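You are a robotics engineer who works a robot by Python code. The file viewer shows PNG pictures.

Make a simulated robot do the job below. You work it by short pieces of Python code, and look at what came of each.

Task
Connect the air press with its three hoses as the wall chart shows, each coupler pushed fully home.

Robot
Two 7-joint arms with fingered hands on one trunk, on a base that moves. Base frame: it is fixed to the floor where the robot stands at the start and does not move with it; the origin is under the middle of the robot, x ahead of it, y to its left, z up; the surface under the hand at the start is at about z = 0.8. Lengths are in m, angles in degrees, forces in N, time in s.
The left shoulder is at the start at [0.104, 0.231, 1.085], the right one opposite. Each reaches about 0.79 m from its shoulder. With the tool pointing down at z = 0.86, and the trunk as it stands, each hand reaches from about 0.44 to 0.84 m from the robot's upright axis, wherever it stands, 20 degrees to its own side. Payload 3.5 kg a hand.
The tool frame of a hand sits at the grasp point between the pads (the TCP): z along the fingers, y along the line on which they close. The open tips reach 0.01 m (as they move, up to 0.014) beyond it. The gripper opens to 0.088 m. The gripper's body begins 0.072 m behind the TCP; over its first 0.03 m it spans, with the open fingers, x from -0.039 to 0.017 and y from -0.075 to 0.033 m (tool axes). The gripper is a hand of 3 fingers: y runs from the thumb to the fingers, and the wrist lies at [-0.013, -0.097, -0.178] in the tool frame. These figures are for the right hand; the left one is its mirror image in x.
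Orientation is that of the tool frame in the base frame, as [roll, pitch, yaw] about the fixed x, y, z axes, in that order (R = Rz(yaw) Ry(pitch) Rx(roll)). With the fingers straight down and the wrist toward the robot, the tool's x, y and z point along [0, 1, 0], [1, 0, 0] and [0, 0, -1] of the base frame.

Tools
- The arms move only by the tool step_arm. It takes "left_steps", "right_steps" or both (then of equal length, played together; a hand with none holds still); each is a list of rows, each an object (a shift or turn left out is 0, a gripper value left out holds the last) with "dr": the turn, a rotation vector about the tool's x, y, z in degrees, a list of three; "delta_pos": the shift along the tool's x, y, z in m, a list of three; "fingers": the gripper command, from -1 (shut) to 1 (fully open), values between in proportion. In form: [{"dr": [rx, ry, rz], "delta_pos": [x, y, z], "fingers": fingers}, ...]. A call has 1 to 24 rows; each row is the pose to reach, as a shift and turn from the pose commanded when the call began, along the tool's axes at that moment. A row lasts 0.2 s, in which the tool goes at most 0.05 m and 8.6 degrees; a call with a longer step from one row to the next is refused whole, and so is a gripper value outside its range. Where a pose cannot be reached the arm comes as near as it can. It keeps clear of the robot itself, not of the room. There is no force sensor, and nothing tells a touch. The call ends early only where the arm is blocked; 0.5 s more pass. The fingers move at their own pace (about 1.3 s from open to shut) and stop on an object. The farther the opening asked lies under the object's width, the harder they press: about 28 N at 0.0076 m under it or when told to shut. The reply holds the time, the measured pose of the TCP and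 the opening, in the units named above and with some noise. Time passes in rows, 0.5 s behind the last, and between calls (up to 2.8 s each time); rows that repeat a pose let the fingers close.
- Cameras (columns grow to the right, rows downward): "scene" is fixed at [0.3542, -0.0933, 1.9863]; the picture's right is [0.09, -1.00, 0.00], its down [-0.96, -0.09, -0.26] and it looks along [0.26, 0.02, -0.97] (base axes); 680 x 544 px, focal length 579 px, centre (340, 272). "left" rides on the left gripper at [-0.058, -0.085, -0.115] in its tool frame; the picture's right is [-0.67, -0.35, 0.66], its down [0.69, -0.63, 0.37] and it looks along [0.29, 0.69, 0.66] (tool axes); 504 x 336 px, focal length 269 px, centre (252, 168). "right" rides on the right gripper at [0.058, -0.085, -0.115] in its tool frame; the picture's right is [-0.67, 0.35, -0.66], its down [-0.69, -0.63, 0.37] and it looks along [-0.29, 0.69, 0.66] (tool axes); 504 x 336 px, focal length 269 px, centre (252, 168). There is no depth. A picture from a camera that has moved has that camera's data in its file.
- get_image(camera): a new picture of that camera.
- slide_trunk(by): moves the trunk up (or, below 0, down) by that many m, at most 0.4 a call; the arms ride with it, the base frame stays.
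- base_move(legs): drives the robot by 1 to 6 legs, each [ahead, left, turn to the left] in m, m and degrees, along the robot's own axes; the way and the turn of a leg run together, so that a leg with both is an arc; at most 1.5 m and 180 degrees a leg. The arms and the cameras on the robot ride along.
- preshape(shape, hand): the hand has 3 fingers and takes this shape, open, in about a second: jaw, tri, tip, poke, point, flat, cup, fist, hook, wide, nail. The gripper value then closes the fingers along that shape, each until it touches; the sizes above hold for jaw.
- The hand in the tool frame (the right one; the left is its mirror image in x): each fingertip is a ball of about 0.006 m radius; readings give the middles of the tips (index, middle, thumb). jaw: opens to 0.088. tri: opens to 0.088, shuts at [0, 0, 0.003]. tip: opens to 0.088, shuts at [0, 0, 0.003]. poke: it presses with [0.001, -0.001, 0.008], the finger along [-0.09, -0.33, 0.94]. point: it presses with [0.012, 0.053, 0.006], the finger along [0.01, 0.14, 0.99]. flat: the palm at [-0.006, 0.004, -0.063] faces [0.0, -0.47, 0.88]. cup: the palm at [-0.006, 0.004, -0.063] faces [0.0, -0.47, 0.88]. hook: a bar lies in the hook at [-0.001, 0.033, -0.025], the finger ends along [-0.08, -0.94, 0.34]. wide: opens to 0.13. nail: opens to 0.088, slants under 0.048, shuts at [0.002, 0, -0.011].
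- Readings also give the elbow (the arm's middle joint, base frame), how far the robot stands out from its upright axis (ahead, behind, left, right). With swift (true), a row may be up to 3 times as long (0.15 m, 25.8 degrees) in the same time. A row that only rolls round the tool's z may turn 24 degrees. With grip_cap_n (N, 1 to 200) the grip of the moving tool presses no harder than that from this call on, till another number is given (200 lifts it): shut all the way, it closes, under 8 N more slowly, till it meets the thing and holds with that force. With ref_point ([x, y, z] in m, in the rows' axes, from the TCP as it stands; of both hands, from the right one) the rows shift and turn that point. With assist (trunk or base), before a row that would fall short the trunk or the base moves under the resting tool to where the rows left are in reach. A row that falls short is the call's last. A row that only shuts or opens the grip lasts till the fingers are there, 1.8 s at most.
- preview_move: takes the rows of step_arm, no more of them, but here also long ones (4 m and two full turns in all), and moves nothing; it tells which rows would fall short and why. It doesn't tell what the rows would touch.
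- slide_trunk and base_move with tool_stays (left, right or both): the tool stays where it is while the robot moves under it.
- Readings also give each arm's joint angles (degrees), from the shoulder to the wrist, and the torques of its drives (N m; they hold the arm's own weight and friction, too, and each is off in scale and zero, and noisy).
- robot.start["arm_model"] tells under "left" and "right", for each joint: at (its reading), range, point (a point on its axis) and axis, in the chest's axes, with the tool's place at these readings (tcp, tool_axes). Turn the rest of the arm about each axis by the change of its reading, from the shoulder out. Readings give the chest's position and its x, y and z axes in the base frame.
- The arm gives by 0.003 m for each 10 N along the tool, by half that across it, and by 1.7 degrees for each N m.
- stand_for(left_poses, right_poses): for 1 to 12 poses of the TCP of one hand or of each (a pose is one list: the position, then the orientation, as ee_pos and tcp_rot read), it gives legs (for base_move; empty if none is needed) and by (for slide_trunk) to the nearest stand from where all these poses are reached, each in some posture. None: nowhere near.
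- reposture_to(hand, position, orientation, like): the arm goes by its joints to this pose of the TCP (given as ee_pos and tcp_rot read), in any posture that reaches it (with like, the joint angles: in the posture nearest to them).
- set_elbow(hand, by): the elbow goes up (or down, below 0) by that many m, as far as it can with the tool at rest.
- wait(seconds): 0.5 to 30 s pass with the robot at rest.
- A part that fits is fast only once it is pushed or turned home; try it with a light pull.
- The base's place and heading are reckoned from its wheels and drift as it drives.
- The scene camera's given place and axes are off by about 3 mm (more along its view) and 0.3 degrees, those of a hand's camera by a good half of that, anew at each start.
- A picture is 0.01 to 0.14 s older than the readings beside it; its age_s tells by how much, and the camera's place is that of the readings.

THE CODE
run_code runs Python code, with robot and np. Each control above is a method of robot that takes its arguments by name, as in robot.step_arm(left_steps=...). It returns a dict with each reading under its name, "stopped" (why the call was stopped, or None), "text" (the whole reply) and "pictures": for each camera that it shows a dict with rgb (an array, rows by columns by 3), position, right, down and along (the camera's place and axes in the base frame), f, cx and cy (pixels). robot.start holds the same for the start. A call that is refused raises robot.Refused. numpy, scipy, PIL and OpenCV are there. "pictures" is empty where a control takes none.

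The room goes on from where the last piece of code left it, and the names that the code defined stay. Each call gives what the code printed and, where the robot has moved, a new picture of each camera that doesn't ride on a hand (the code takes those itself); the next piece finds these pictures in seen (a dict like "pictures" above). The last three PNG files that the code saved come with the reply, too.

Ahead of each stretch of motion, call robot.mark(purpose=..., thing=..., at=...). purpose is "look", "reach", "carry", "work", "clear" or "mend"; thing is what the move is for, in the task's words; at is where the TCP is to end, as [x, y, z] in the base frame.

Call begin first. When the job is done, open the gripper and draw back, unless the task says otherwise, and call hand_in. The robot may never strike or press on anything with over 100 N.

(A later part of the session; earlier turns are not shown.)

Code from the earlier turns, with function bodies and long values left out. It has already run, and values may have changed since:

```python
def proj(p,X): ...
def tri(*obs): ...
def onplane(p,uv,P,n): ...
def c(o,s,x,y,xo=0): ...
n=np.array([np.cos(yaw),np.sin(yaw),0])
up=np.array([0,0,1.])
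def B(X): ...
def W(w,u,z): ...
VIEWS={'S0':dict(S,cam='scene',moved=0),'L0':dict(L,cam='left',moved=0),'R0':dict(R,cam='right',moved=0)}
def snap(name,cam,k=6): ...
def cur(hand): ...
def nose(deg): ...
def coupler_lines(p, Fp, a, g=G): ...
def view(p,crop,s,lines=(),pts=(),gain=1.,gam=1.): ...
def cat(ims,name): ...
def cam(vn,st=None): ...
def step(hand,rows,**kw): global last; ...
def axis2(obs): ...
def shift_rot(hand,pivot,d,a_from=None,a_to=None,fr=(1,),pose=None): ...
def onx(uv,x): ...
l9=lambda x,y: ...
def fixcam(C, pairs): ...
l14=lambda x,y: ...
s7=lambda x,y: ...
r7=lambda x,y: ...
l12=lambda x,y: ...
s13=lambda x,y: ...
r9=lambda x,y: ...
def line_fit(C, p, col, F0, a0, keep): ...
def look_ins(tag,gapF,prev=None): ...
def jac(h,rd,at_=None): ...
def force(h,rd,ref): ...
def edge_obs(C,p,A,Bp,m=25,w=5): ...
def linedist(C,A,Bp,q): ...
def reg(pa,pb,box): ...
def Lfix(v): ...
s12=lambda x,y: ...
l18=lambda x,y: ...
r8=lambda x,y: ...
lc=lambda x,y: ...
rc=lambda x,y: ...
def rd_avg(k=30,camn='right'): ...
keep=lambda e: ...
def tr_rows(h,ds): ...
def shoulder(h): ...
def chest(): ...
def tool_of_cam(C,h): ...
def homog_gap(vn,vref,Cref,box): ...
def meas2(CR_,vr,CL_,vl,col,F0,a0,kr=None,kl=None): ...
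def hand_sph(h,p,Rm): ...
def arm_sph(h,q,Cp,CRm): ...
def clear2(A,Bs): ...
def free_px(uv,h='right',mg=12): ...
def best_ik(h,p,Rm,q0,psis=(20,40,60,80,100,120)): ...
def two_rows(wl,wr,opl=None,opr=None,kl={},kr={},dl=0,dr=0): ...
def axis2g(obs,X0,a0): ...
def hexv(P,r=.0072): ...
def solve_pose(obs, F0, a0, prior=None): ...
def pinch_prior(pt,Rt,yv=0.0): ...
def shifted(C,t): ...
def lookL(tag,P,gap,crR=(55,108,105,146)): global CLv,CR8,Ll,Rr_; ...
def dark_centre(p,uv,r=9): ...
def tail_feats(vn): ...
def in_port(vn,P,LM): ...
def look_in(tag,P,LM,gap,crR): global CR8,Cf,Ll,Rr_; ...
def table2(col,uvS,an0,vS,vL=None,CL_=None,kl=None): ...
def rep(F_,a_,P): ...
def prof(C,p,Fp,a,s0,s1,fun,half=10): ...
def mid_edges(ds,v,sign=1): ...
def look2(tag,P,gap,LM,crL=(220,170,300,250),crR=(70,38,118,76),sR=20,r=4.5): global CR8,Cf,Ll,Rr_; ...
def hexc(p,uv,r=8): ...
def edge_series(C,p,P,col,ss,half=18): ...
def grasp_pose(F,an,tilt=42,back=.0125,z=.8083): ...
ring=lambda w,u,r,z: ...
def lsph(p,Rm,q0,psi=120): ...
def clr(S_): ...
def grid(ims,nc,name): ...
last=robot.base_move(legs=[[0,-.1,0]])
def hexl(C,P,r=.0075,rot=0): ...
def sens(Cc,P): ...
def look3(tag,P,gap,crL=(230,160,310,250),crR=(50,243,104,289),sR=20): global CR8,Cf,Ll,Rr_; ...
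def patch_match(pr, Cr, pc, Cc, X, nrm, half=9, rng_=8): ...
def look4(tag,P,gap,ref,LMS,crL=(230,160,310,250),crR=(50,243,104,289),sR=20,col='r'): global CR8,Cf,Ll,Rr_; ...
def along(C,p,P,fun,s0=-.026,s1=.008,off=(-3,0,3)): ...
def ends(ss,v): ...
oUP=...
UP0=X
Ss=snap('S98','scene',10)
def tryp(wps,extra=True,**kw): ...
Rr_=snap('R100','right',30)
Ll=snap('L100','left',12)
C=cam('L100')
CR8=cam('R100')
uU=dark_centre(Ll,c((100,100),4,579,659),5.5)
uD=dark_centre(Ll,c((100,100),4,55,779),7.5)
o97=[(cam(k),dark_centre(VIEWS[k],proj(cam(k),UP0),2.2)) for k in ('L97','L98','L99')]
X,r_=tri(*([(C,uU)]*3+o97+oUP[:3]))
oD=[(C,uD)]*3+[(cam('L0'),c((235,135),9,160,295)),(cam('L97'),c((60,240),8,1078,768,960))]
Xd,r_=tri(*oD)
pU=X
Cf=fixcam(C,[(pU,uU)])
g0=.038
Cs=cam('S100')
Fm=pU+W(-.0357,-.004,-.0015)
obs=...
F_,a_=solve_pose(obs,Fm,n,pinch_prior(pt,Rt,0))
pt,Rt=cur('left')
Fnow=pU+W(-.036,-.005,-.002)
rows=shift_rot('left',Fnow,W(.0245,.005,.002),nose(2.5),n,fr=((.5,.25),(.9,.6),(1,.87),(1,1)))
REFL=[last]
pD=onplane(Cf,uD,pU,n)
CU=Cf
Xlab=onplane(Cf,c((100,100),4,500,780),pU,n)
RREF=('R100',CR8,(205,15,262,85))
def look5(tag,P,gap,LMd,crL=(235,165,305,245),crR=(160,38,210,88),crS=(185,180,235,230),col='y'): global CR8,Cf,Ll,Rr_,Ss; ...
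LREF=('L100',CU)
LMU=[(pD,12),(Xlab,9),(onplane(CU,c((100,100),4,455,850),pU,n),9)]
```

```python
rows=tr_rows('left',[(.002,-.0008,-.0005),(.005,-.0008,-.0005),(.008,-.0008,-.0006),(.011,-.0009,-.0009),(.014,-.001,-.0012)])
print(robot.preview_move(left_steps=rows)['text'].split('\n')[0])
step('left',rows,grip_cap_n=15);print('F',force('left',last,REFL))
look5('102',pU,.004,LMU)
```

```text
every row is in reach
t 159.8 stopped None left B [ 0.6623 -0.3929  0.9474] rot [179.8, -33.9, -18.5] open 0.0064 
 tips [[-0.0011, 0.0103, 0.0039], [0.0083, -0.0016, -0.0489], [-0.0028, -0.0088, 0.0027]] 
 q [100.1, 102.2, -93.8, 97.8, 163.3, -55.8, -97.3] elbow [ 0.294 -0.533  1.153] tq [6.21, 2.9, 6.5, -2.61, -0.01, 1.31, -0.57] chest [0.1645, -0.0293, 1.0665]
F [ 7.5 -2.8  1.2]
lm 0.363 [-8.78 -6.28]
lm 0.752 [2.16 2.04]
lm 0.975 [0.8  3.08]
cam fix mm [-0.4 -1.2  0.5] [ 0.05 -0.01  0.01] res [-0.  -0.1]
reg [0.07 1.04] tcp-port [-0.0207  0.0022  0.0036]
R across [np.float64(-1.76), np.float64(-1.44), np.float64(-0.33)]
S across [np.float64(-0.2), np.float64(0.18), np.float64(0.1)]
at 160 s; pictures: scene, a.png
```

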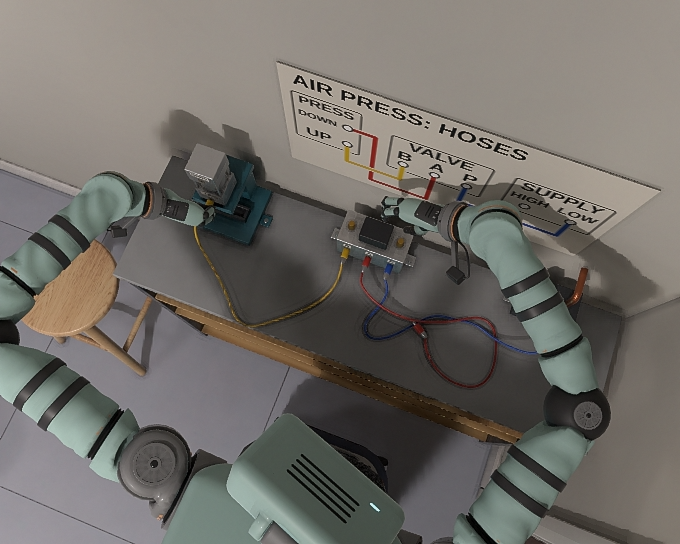

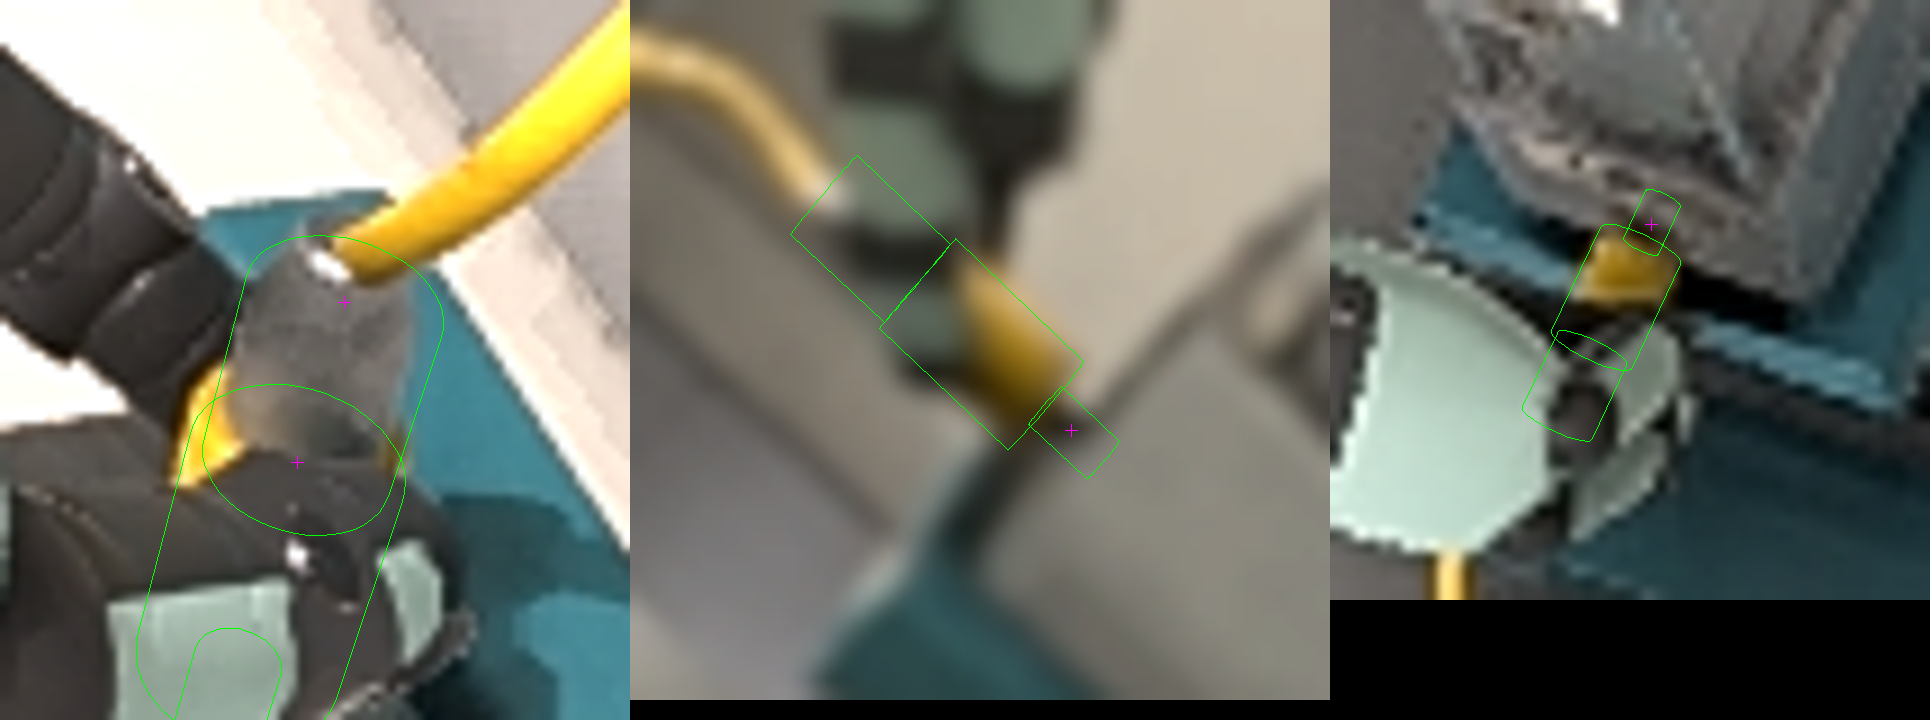

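```python
rows=tr_rows('left',[(.002,-.0002,-.0001),(.005,-.0004,-.0003),(.008,-.0006,-.0005),(.011,-.0008,-.0007)])
print(robot.preview_move(left_steps=rows)['text'].split('\n')[0])
step('left',rows,grip_cap_n=20);print('F',force('left',last,REFL))
look5('103',pU,.000,LMU)
view(Ll,(100,100,400,336),4,gain=1.6).save('b.png')
```

```text
every row is in reach
t 161.1 stopped None left B [ 0.6706 -0.3936  0.9481] rot [179.9, -33.8, -18.6] open 0.0053 
 tips [[-0.0003, 0.0103, 0.0038], [0.0083, -0.0016, -0.0489], [-0.0048, -0.008, 0.0022]] 
 q [99.8, 100.3, -93.4, 95.1, 164.0, -57.0, -97.4] elbow [ 0.303 -0.532  1.152] tq [7.8, 1.57, 6.72, -3.82, -0.1, 2.17, -0.75] chest [0.1626, -0.0296, 1.0659]
F [14.5 -2.2  0. ]
lm 0.412 [-17.85  13.1 ]
lm 0.748 [ 17.48 -18.57]
lm 0.952 [1.34 0.2 ]
cam fix mm [-0.6 -0.1 -0. ] [ 0.   -0.02  0.01] res [-0. -0.]
reg [0.49 1.86] tcp-port [-0.0135  0.0013  0.0041]
R across [np.float64(-2.41), np.float64(-2.11), np.float64(-2.08)]
S across [np.float64(-2.1), np.float64(-1.34), np.float64(-0.99)]
at 161 s; pictures: scene, a.png, b.png
```

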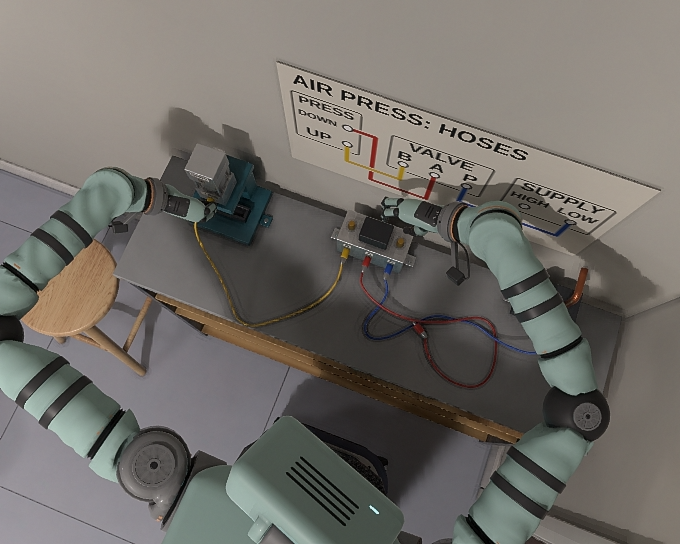

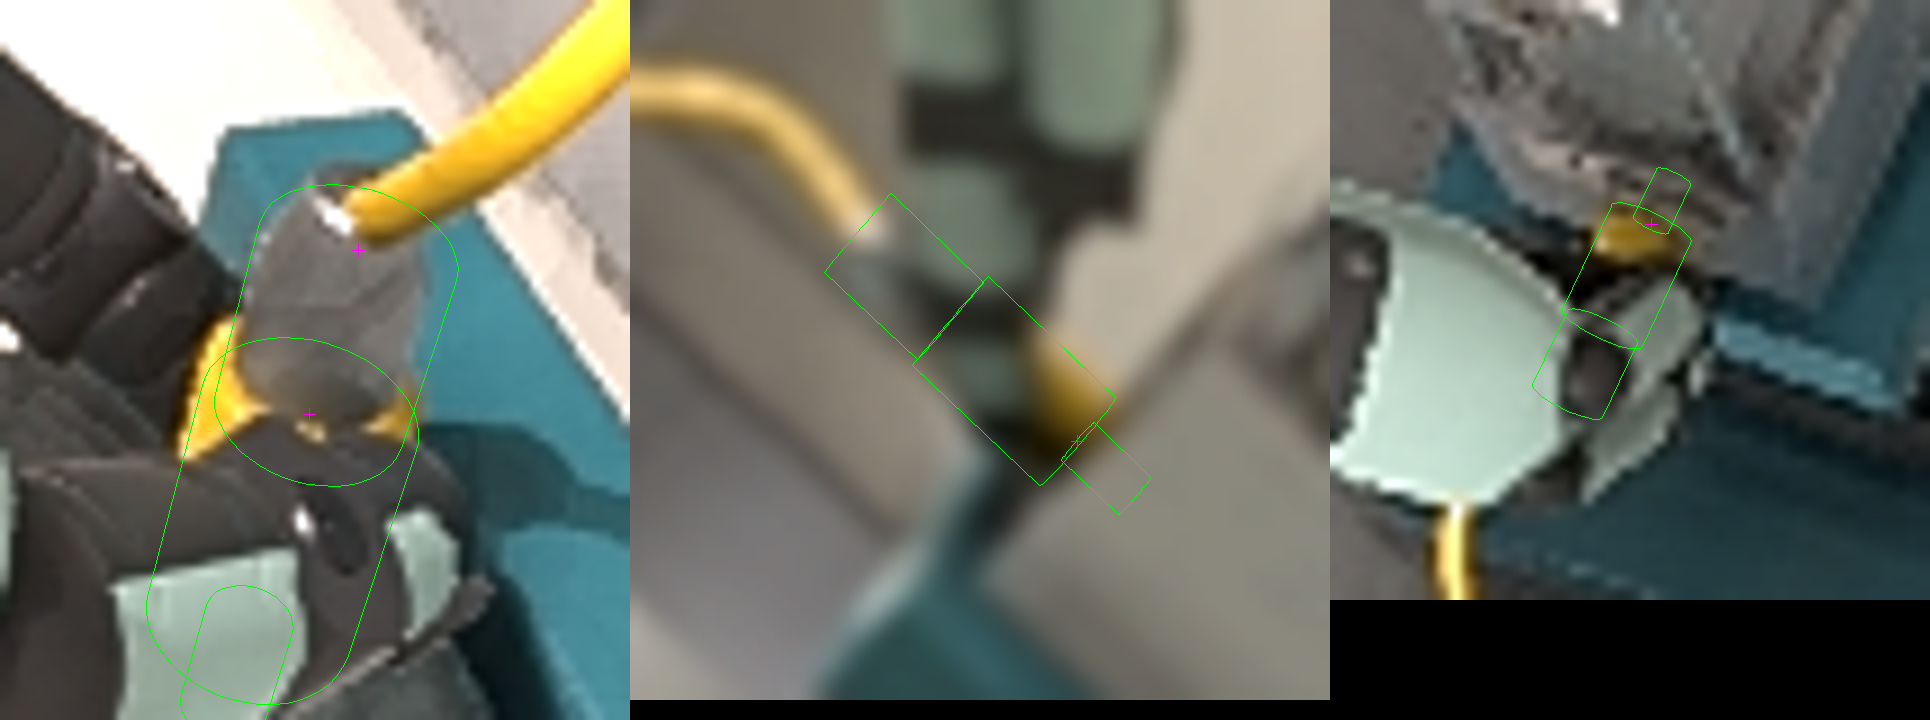

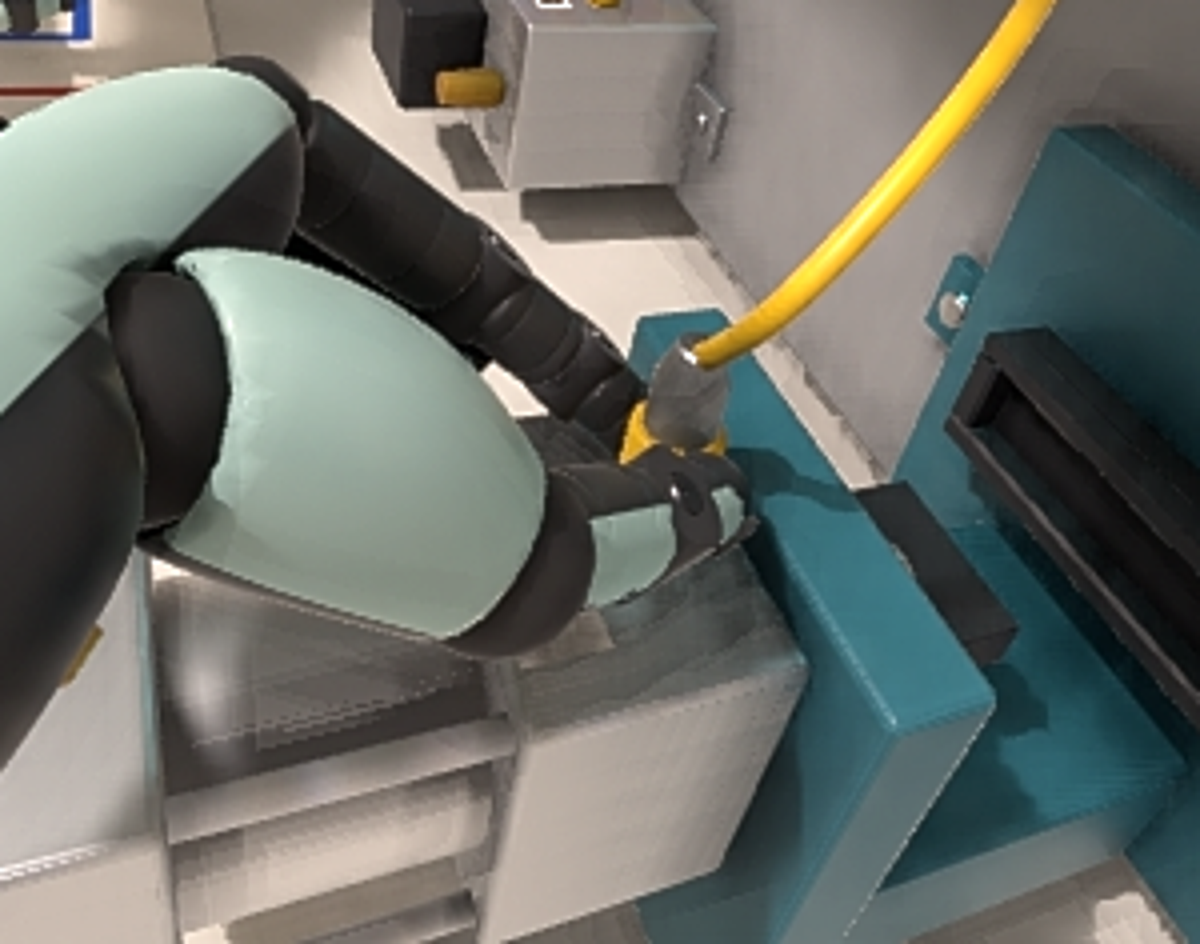

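```python
rows=tr_rows('left',[(-.004,.0001,.0003),(-.009,.0003,.0006),(-.013,.0004,.0009),(-.016,.0005,.0011)])
step('left',rows);print('F',force('left',last,REFL))
LMU=[(onplane(CU,c((100,100),4,455,850),pU,n),9)]
C103=Cf;LREF=('L103',C103)
LMU=[(onplane(C103,c((100,100),4,x,y),pU+n*d,n),9) for x,y,d in ((520,730,0),(805,662,0),(893,735,-.01),(640,318,-.01))]
look5('104',pU,.000,LMU)
```

```text
t 162.4 stopped None left B [ 0.6647 -0.3953  0.9458] rot [179.7, -34.2, -18.0] open 0.0046 
 tips [[-0.0003, 0.0103, 0.0038], [0.0083, -0.0016, -0.0489], [-0.0021, -0.0077, 0.0015]] 
 q [99.4, 102.8, -92.9, 98.2, 163.2, -55.4, -97.6] elbow [ 0.294 -0.532  1.151] tq [4.03, 4.1, 3.73, 1.05, 0.43, -0.98, 0.22] chest [0.1694, -0.0305, 1.0653]
F [-10.1  -1.5   1.5]
lm 0.985 [0.46 1.59]
lm 0.97 [0.07 2.08]
lm 0.993 [0.29 1.9 ]
lm 0.849 [ 4.38 -0.1 ]
cam fix mm [-0.2 -0.9 -0.3] [ 0.05 -0.01 -0.05] res [-0.1  0.2  0.2 -0.3 -0.1  0. ]
reg [-0.38 -1.2 ] tcp-port [-0.0181  0.0007  0.0029]
R across [np.float64(-1.06), np.float64(-0.66), np.float64(-0.92)]
S across [np.float64(-0.02), np.float64(-0.26), np.float64(-0.22)]
at 162 s; pictures: scene, a.png
```

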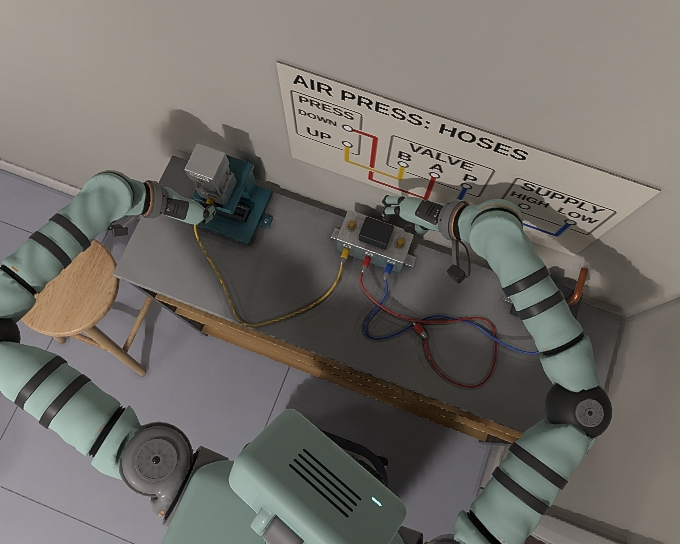

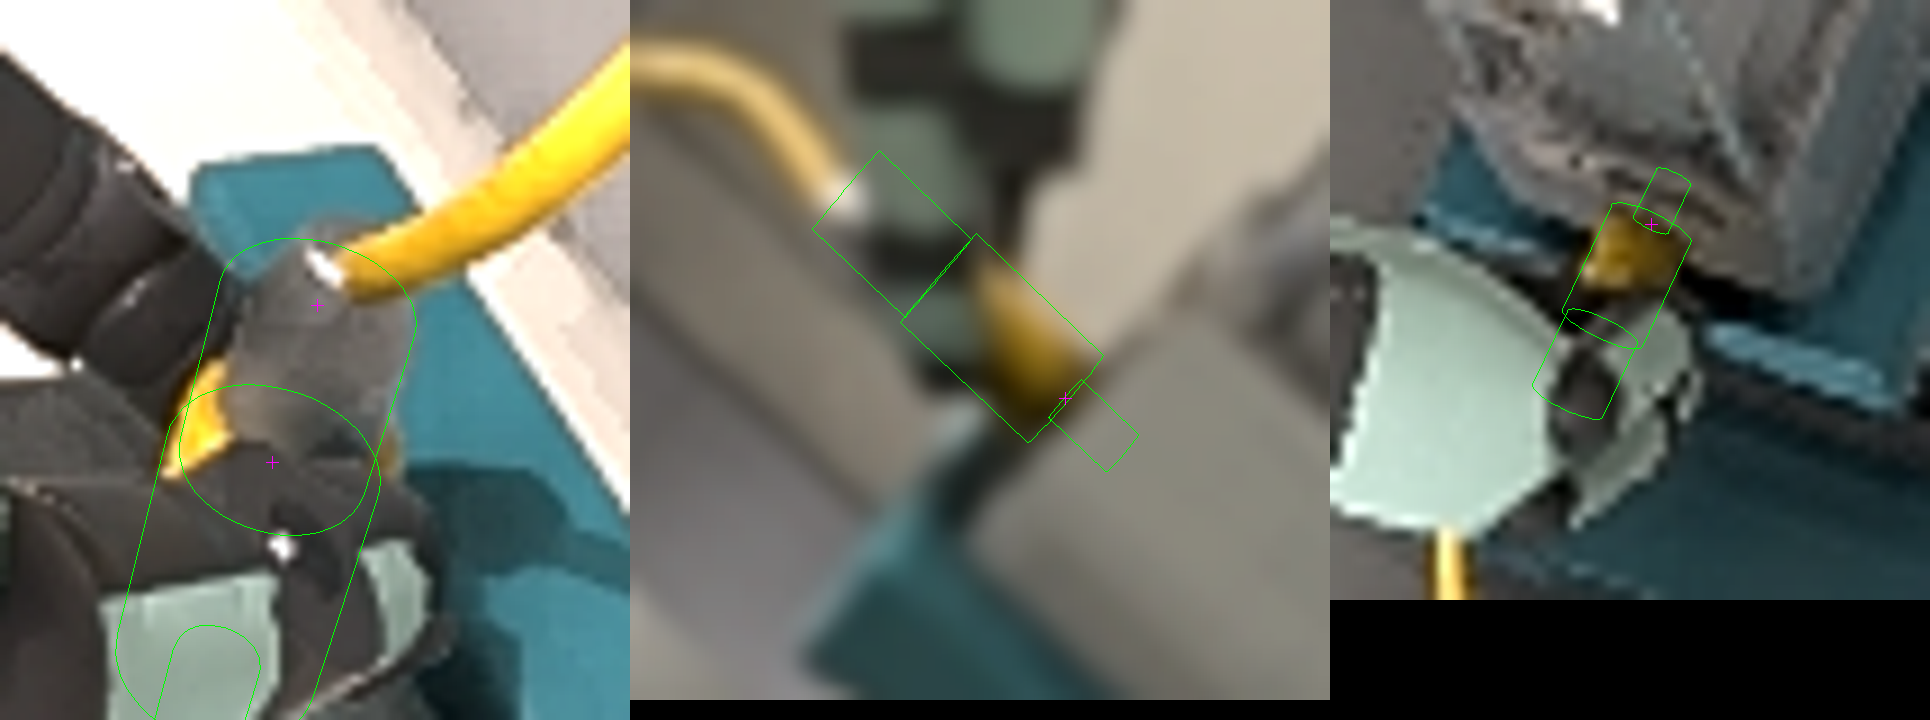

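```python
step('left',tr_rows('left',[(-.002,.0002,.0004),(-.004,.0004,.0008)]));print('F',force('left',last,REFL))
look5('105',pU,.000,LMU[:3])
```

```text
t 163.4 stopped None left B [ 0.6559 -0.3936  0.9461] rot [180.0, -34.1, -18.2] open 0.0055 
 tips [[-0.0003, 0.0103, 0.0038], [0.0083, -0.0016, -0.0489], [-0.0086, -0.0084, 0.0027]] 
 q [99.4, 103.8, -92.9, 99.7, 162.7, -55.2, -97.1] elbow [ 0.288 -0.535  1.154] tq [5.3, 2.86, 5.18, -1.36, 0.43, -0.01, -0.04] chest [0.1663, -0.03, 1.066]
F [-2.8 -1.7  2.2]
lm 0.971 [0.09 2.64]
lm 0.9 [0.51 3.77]
lm 0.989 [0.84 2.77]
cam fix mm [-0.2 -1.   0.5] [ 0.12 -0.03 -0.06] res [ 0.2  0.4  0.  -1.  -0.2  0.4]
reg [0.  0.2] tcp-port [-0.0272  0.0019  0.0039]
R across [np.float64(-2.82), np.float64(-3.17), np.float64(-1.92)]
S across [np.float64(0.1), np.float64(0.41), np.float64(-0.27)]
at 164 s; pictures: scene, a.png
```

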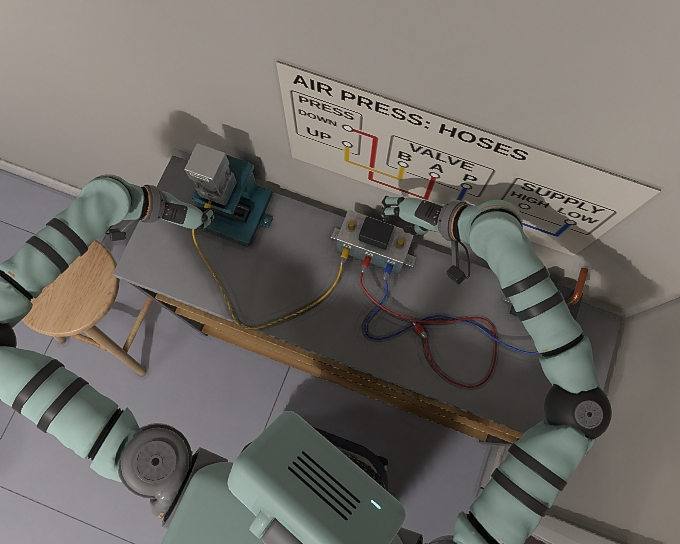

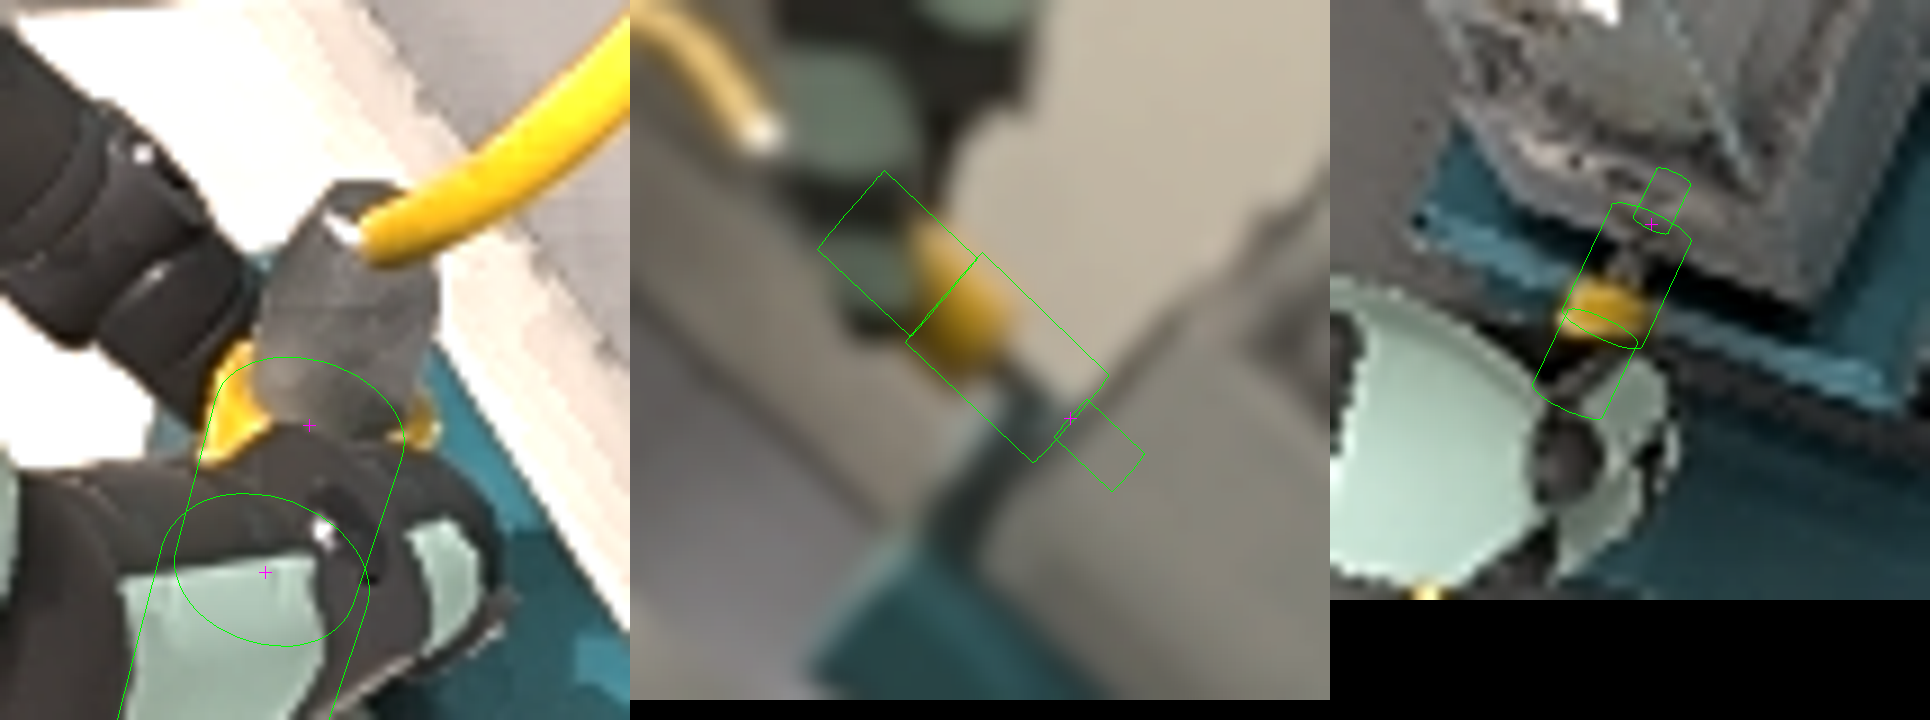

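```python
Fm=pU-n*.0135
cat([view(Ll,(245,175,295,230),14,coupler_lines(Cf,Fm,n),pts=[proj(Cf,Fm-n*.0326),proj(Cf,Fm-n*.0191)],gain=2),view(Rr_,(160,38,200,78),17,coupler_lines(CR8,Fm,n),pts=[proj(CR8,pU)],gain=1.7),view(Ss,(195,190,222,228),19,coupler_lines(Cs,Fm,n),pts=[proj(Cs,pU)],gain=1.8)],'a.png')
fun=lambda a:a[...,0]-a[...,2]
for nm,Cc,pp in (('R',CR8,Rr_),('S',Cs,Ss)):
    print(nm,'across',[np.round(mid_edges(*prof(Cc,pp,Fm,n,s0,s1,fun,half=8)[:2],1),2) for s0,s1 in ((-.008,-.006),(-.005,-.003),(-.003,-.0015))])
print(edge_series(Cf,Ll,Fm,'y',[-.019,-.018,-.017,-.016],half=20))
```

```text
R across [array([-3.37,  0.38]), array([-3.09,  0.77]), array([-3.19,  2.24])]
S across [array([-3.65,  0.61]), array([-3.5 ,  2.22]), array([-3.4 ,  2.78])]
[[-19.   -14.05  11.22  -1.42]
 [-18.   -19.46  11.12  -4.17]
 [-17.   -19.68  10.98  -4.35]
 [-16.    -5.44  10.82   2.69]]
at 164 s; pictures: a.png
```

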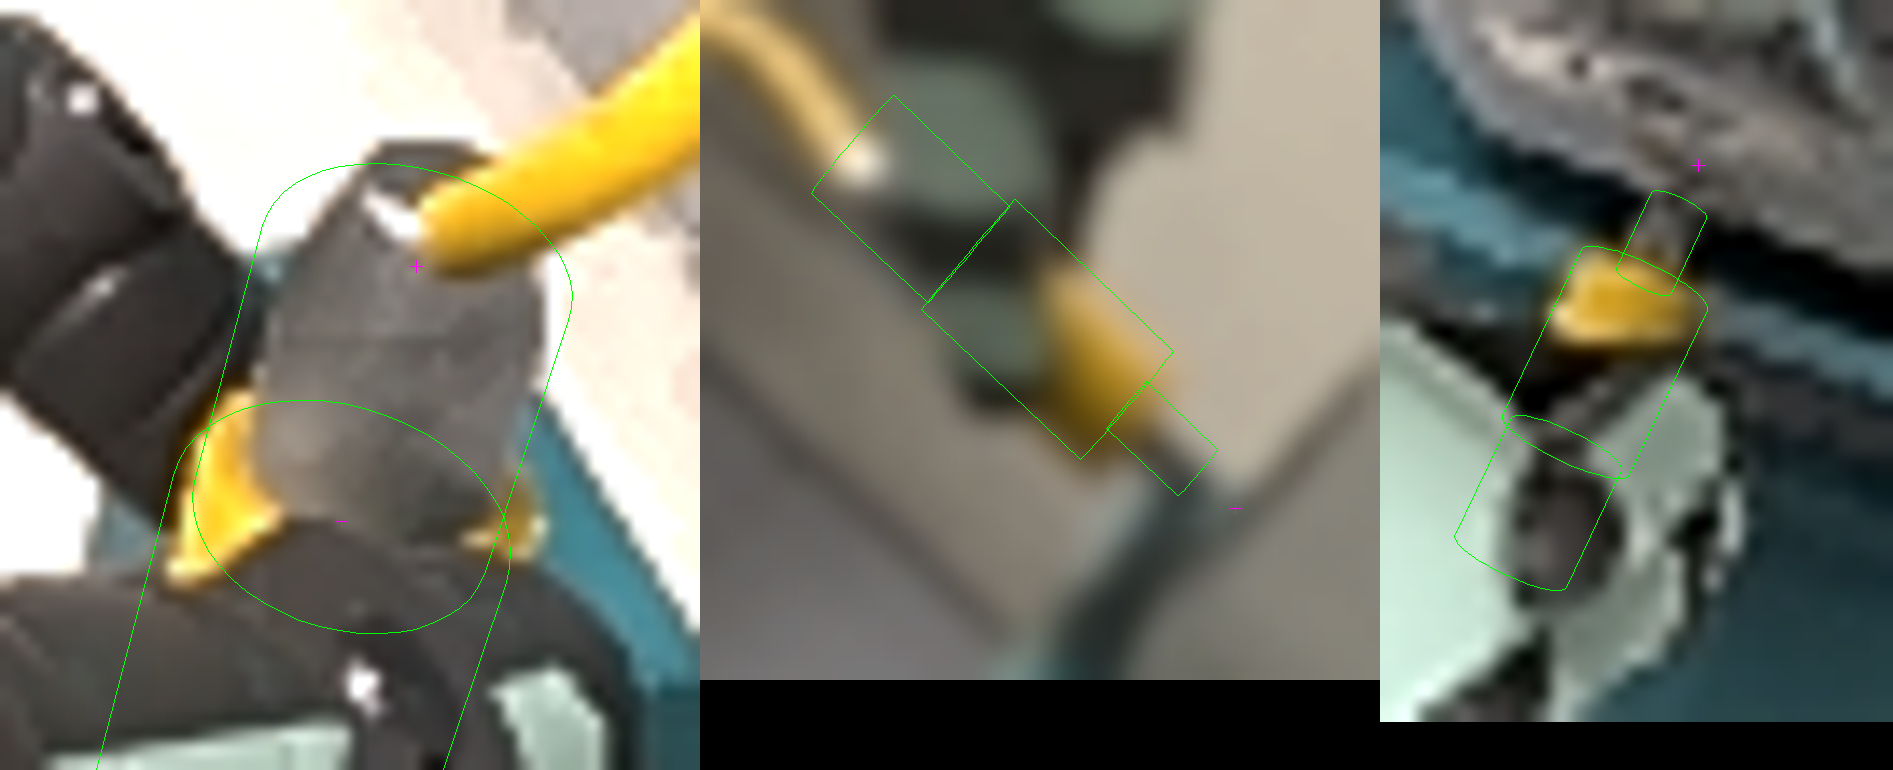

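```python
pt,Rt=tool_of_cam(Cf,'left')
obs=[(Cf,-.0326,c((245,175),14,432,198),.4,2),(Cf,-.0191,c((245,175),14,378,480),.35,2),(CR8,0,c((160,38),17,1130,425,700),.35,.5),(CR8,-.0326,c((160,38),17,860,158,700),.45,.7),(Cs,0,c((195,190),19,1640,272,1380),.25,1),(Cs,.005,c((195,190),19,1663,228,1380),.3,2)]
F_,a_=solve_pose(obs,Fm,n,lambda F,a:[(a@Rt[:,1])/.1]);rep(F_,a_,pU);print(Rt.T@(F_-pt),Rt.T@a_)
cat([view(Ll,(245,175,295,230),14,coupler_lines(Cf,F_,a_),pts=[proj(Cf,F_-a_*.0326),proj(Cf,F_-a_*.0191)],gain=2),view(Rr_,(160,38,200,78),17,coupler_lines(CR8,F_,a_),pts=[proj(CR8,pU)],gain=1.7),view(Ss,(195,190,222,228),19,coupler_lines(Cs,F_,a_),pts=[proj(Cs,pU)],gain=1.8)],'a.png')
```

```text
res [ 2.   0.2  1.5 -0.5 -1.3 -0.5 -0.6 -1.1 -0.4 -0.5 -0.3  0.5 -1.2]
front-port mm [-13.1  -1.2  -2. ] tip [-4.3 -1.8 -2.3] yaw 4.2 pitch -2.0
[ 0.0083 -0.0038  0.0127] [ 0.8037 -0.1231  0.5822]
at 164 s; pictures: a.png
```

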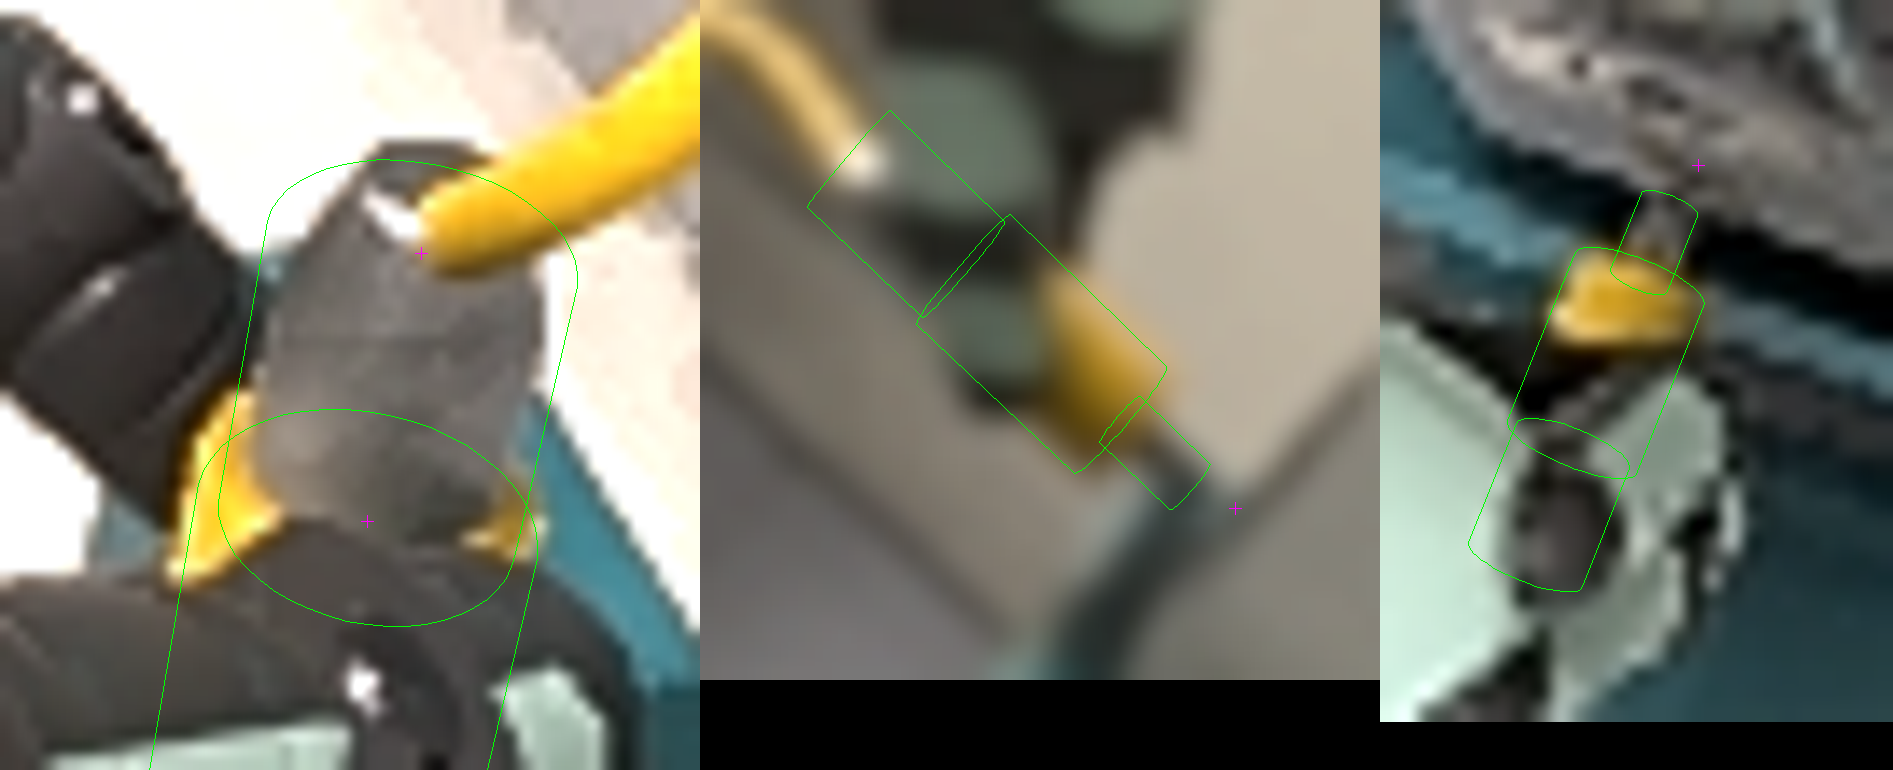

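```python
pt,Rt=cur('left');Fnow=pU+W(-.013,-.0011,-.0019);an_=nose(4.5)-up*np.sin(np.radians(1.3));an_/=np.linalg.norm(an_)
robot.mark(purpose='work',thing='yellow hose coupler into press UP, pressed home again',at=[float(v) for v in pt+W(.017,0,.001)])
rows=shift_rot('left',Fnow,W(.004,.0011,.0019),an_,n,fr=((.6,.2),(1,.7),(1,1)))
print(robot.preview_move(left_steps=rows)['text'].split('\n')[0])
step('left',rows,grip_cap_n=14);REFL=[last]
look5('106',pU,.009,LMU[:3],crL=(240,165,310,245),crR=(160,38,205,83),crS=(190,185,230,230))
```

```text
every row is in reach
t 164.7 stopped None left B [ 0.6594 -0.3926  0.9489] rot [179.9, -35.3, -22.7] open 0.0057 
 tips [[-0.0003, 0.0103, 0.0038], [0.0083, -0.0016, -0.0489], [-0.0059, -0.0094, 0.0032]] 
 q [79.1, 102.6, -69.0, 97.0, 164.2, -61.7, -97.5] elbow [ 0.293 -0.537  1.136] tq [6.11, 5.69, 5.07, -1.45, 0.33, 0.27, -0.23] chest [0.1686, -0.0311, 1.0609]
lm 0.976 [0.84 3.03]
lm 0.933 [0.36 4.18]
lm 0.983 [0.55 3.56]
cam fix mm [-0.4 -1.7 -0.6] [ 0.11 -0.04 -0.09] res [-0.1  0.5  0.1 -0.8 -0.1  0.2]
reg [-0.11  0.42] tcp-port [-0.0239  0.0022  0.0053]
R across [np.float64(-2.21), np.float64(-1.85), np.float64(-0.92)]
S across [np.float64(-0.27), np.float64(0.05), np.float64(0.06)]
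at 165 s; pictures: scene, a.png
```

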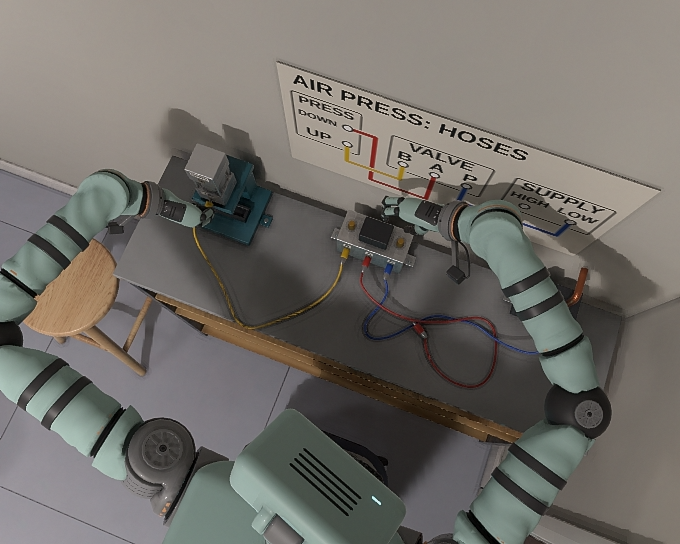

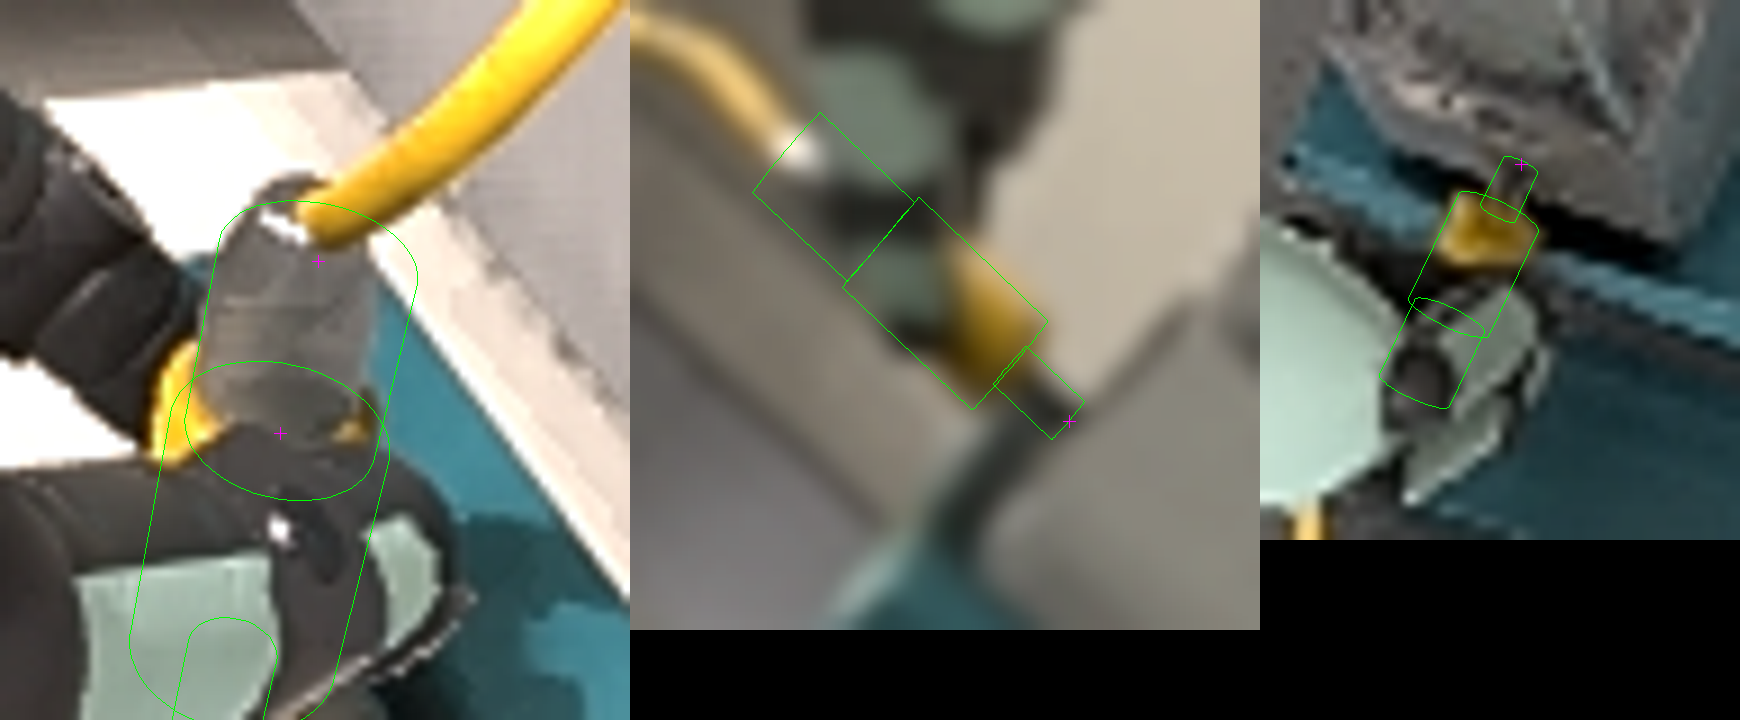

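```python
rows=tr_rows('left',[(.003,0,-.0002),(.006,-.0001,-.0004),(.009,-.0002,-.0007),(.012,-.0004,-.001),(.015,-.0006,-.0013),(.018,-.0008,-.0016),(.021,-.001,-.0018)])
print(robot.preview_move(left_steps=rows)['text'].split('\n')[0])
step('left',rows,grip_cap_n=19);print('F',force('left',last,REFL))
look5('107',pU,.0,LMU[:3],crL=(240,165,310,245),crR=(160,38,205,83),crS=(190,185,230,230))
```

```text
every row is in reach
t 166.5 stopped None left B [ 0.6754 -0.3929  0.9496] rot [179.7, -35.0, -23.0] open 0.0049 
 tips [[-0.0003, 0.0103, 0.0038], [0.0083, -0.0016, -0.0489], [-0.0132, -0.0054, 0.0007]] 
 q [80.2, 98.5, -68.5, 91.7, 163.6, -64.8, -95.9] elbow [ 0.309 -0.532  1.125] tq [7.39, 5.21, 6.39, -3.3, -0.2, 2.06, -0.71] chest [0.1649, -0.0305, 1.0604]
F [13.7 -0.8 -1.1]
lm 0.987 [-1.38  3.51]
lm 0.98 [-1.2   1.72]
lm 0.949 [-1.65  4.2 ]
cam fix mm [ 0.7 -1.6  0.3] [-0.05  0.02  0.  ] res [-0.2 -0.2 -0.1  1.2  0.2 -0.8]
reg [0.38 1.67] tcp-port [-0.0086  0.0019  0.0068]
R across [np.float64(3.1), np.float64(-1.47), np.float64(-0.13)]
S across [np.float64(1.51), np.float64(1.63), np.float64(1.6)]
at 167 s; pictures: scene, a.png
```

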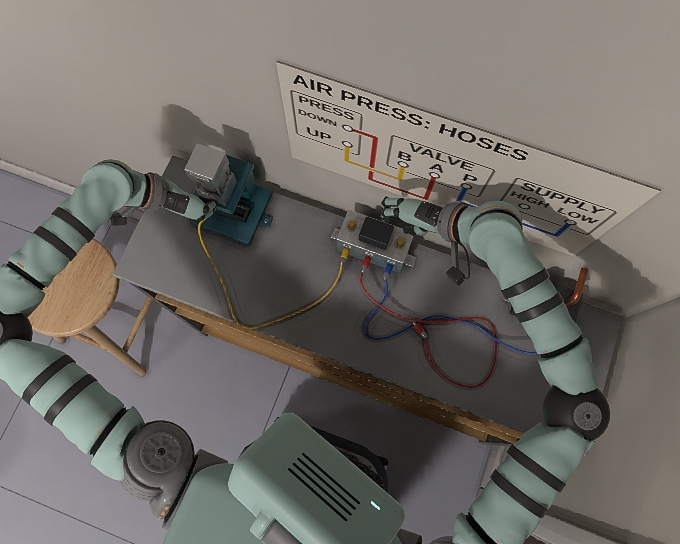

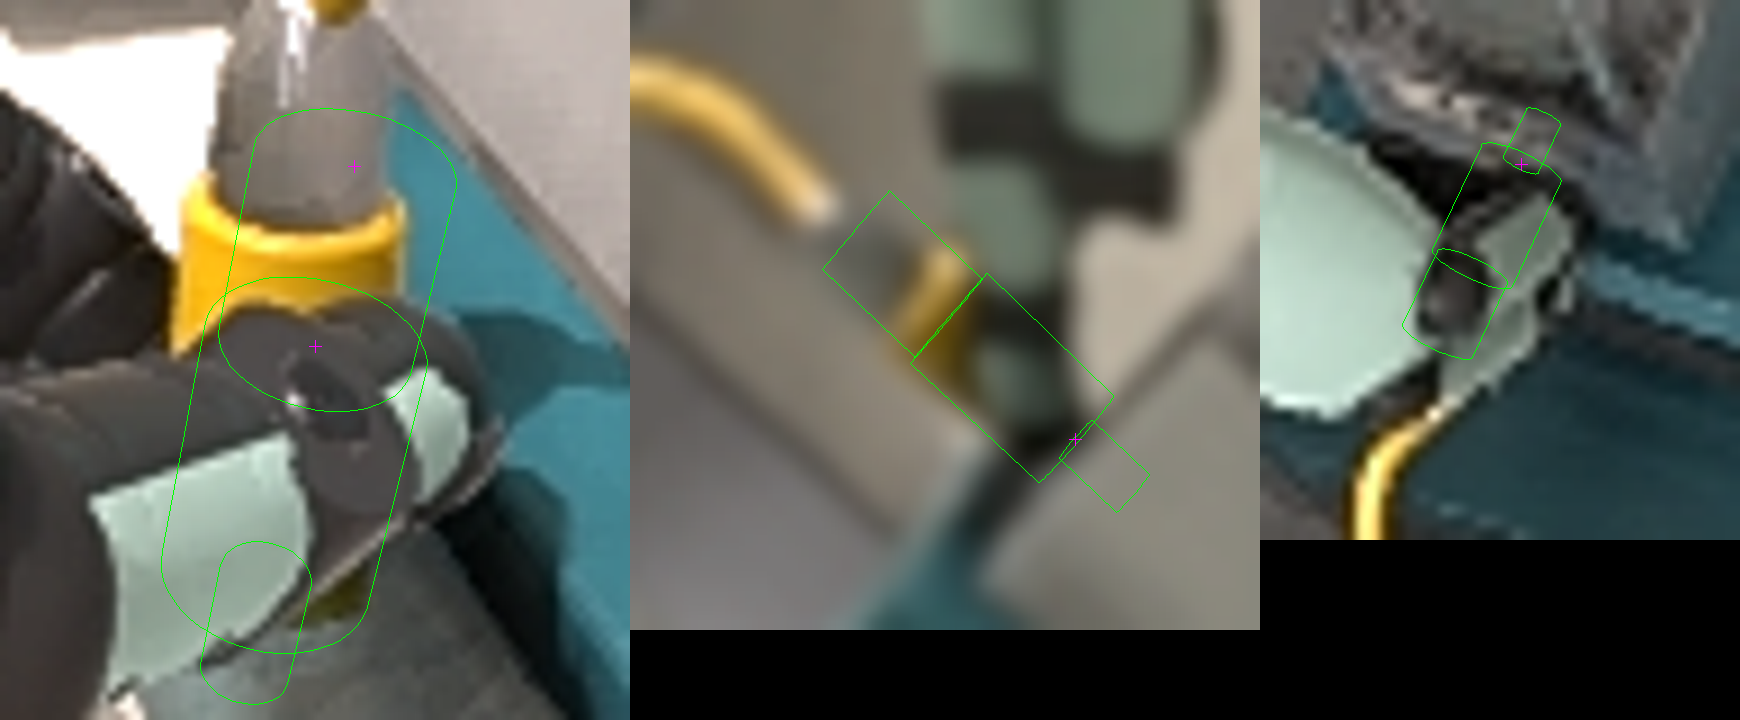

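```python
obs=[(CR8,-.0326,c((160,38),14,812,210,630),.45,.7),(CR8,-.0191,c((160,38),14,915,295,630),.4,.5),(Cs,-.0326,c((190,185),12,1440,410,1260),.4,1.5)]
cat([view(Ll,(225,135,315,255),9,gain=2),view(Ss,(190,190,225,228),24,gain=2)],'a.png')
cat([view(Rr_,(160,35,210,85),18,pts=[proj(CR8,pU)],gain=1.9),view(VIEWS['R103'],(160,35,210,85),18,gain=1.9)],'b.png')
print(last['text'])
```

```text
t: 166.5
left_ee_pos: [0.7562, 0.1967, 0.9496]
left_tcp_rot: [179.7, -35.0, -23.0]
left_opening: 0.0049
left_shape: tip
left_fingertips: [[-0.0003, 0.0103, 0.0038], [0.0083, -0.0016, -0.0489], [-0.0132, -0.0054, 0.0007]]
left_joint angles: [80.2, 98.5, -68.5, 91.7, 163.6, -64.8, -95.9]
left_joint torques: [7.39, 5.21, 6.39, -3.3, -0.2, 2.06, -0.71]
left_elbow: [0.4409, 0.4296, 1.1254]
right_ee_pos: [0.7151, -0.1624, 1.0291]
right_tcp_rot: [162.1, -0.2, 154.5]
right_opening: 0.031
right_shape: jaw
right_fingertips: [[0.0054, 0.0201, 0.0034], [-0.0099, 0.0217, 0.0035], [-0.0002, -0.0217, 0.0016]]
right_joint angles: [106.2, 47.0, -69.3, 72.2, 144.5, -61.5, -22.1]
right_joint torques: [9.44, 4.37, 5.46, -0.71, 0.25, 0.44, 0.01]
right_elbow: [0.4149, -0.4384, 1.1216]
left joints allow a turn about the tool's z of: [170.0, -70.0]
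trunk travel left (down, up): [-0.148, 0.307]
robot x, y, heading: [0.1187, -0.0188, -14.9]
stands out: [0.652, 0.249, 0.582, 0.394]
chest position: [0.1649, -0.0305, 1.0604]
chest axes: [[0.9362, -0.247, -0.2502], [0.2549, 0.967, -0.0008], [0.2421, -0.063, 0.9682]]
at 167 s; pictures: a.png, b.png
```

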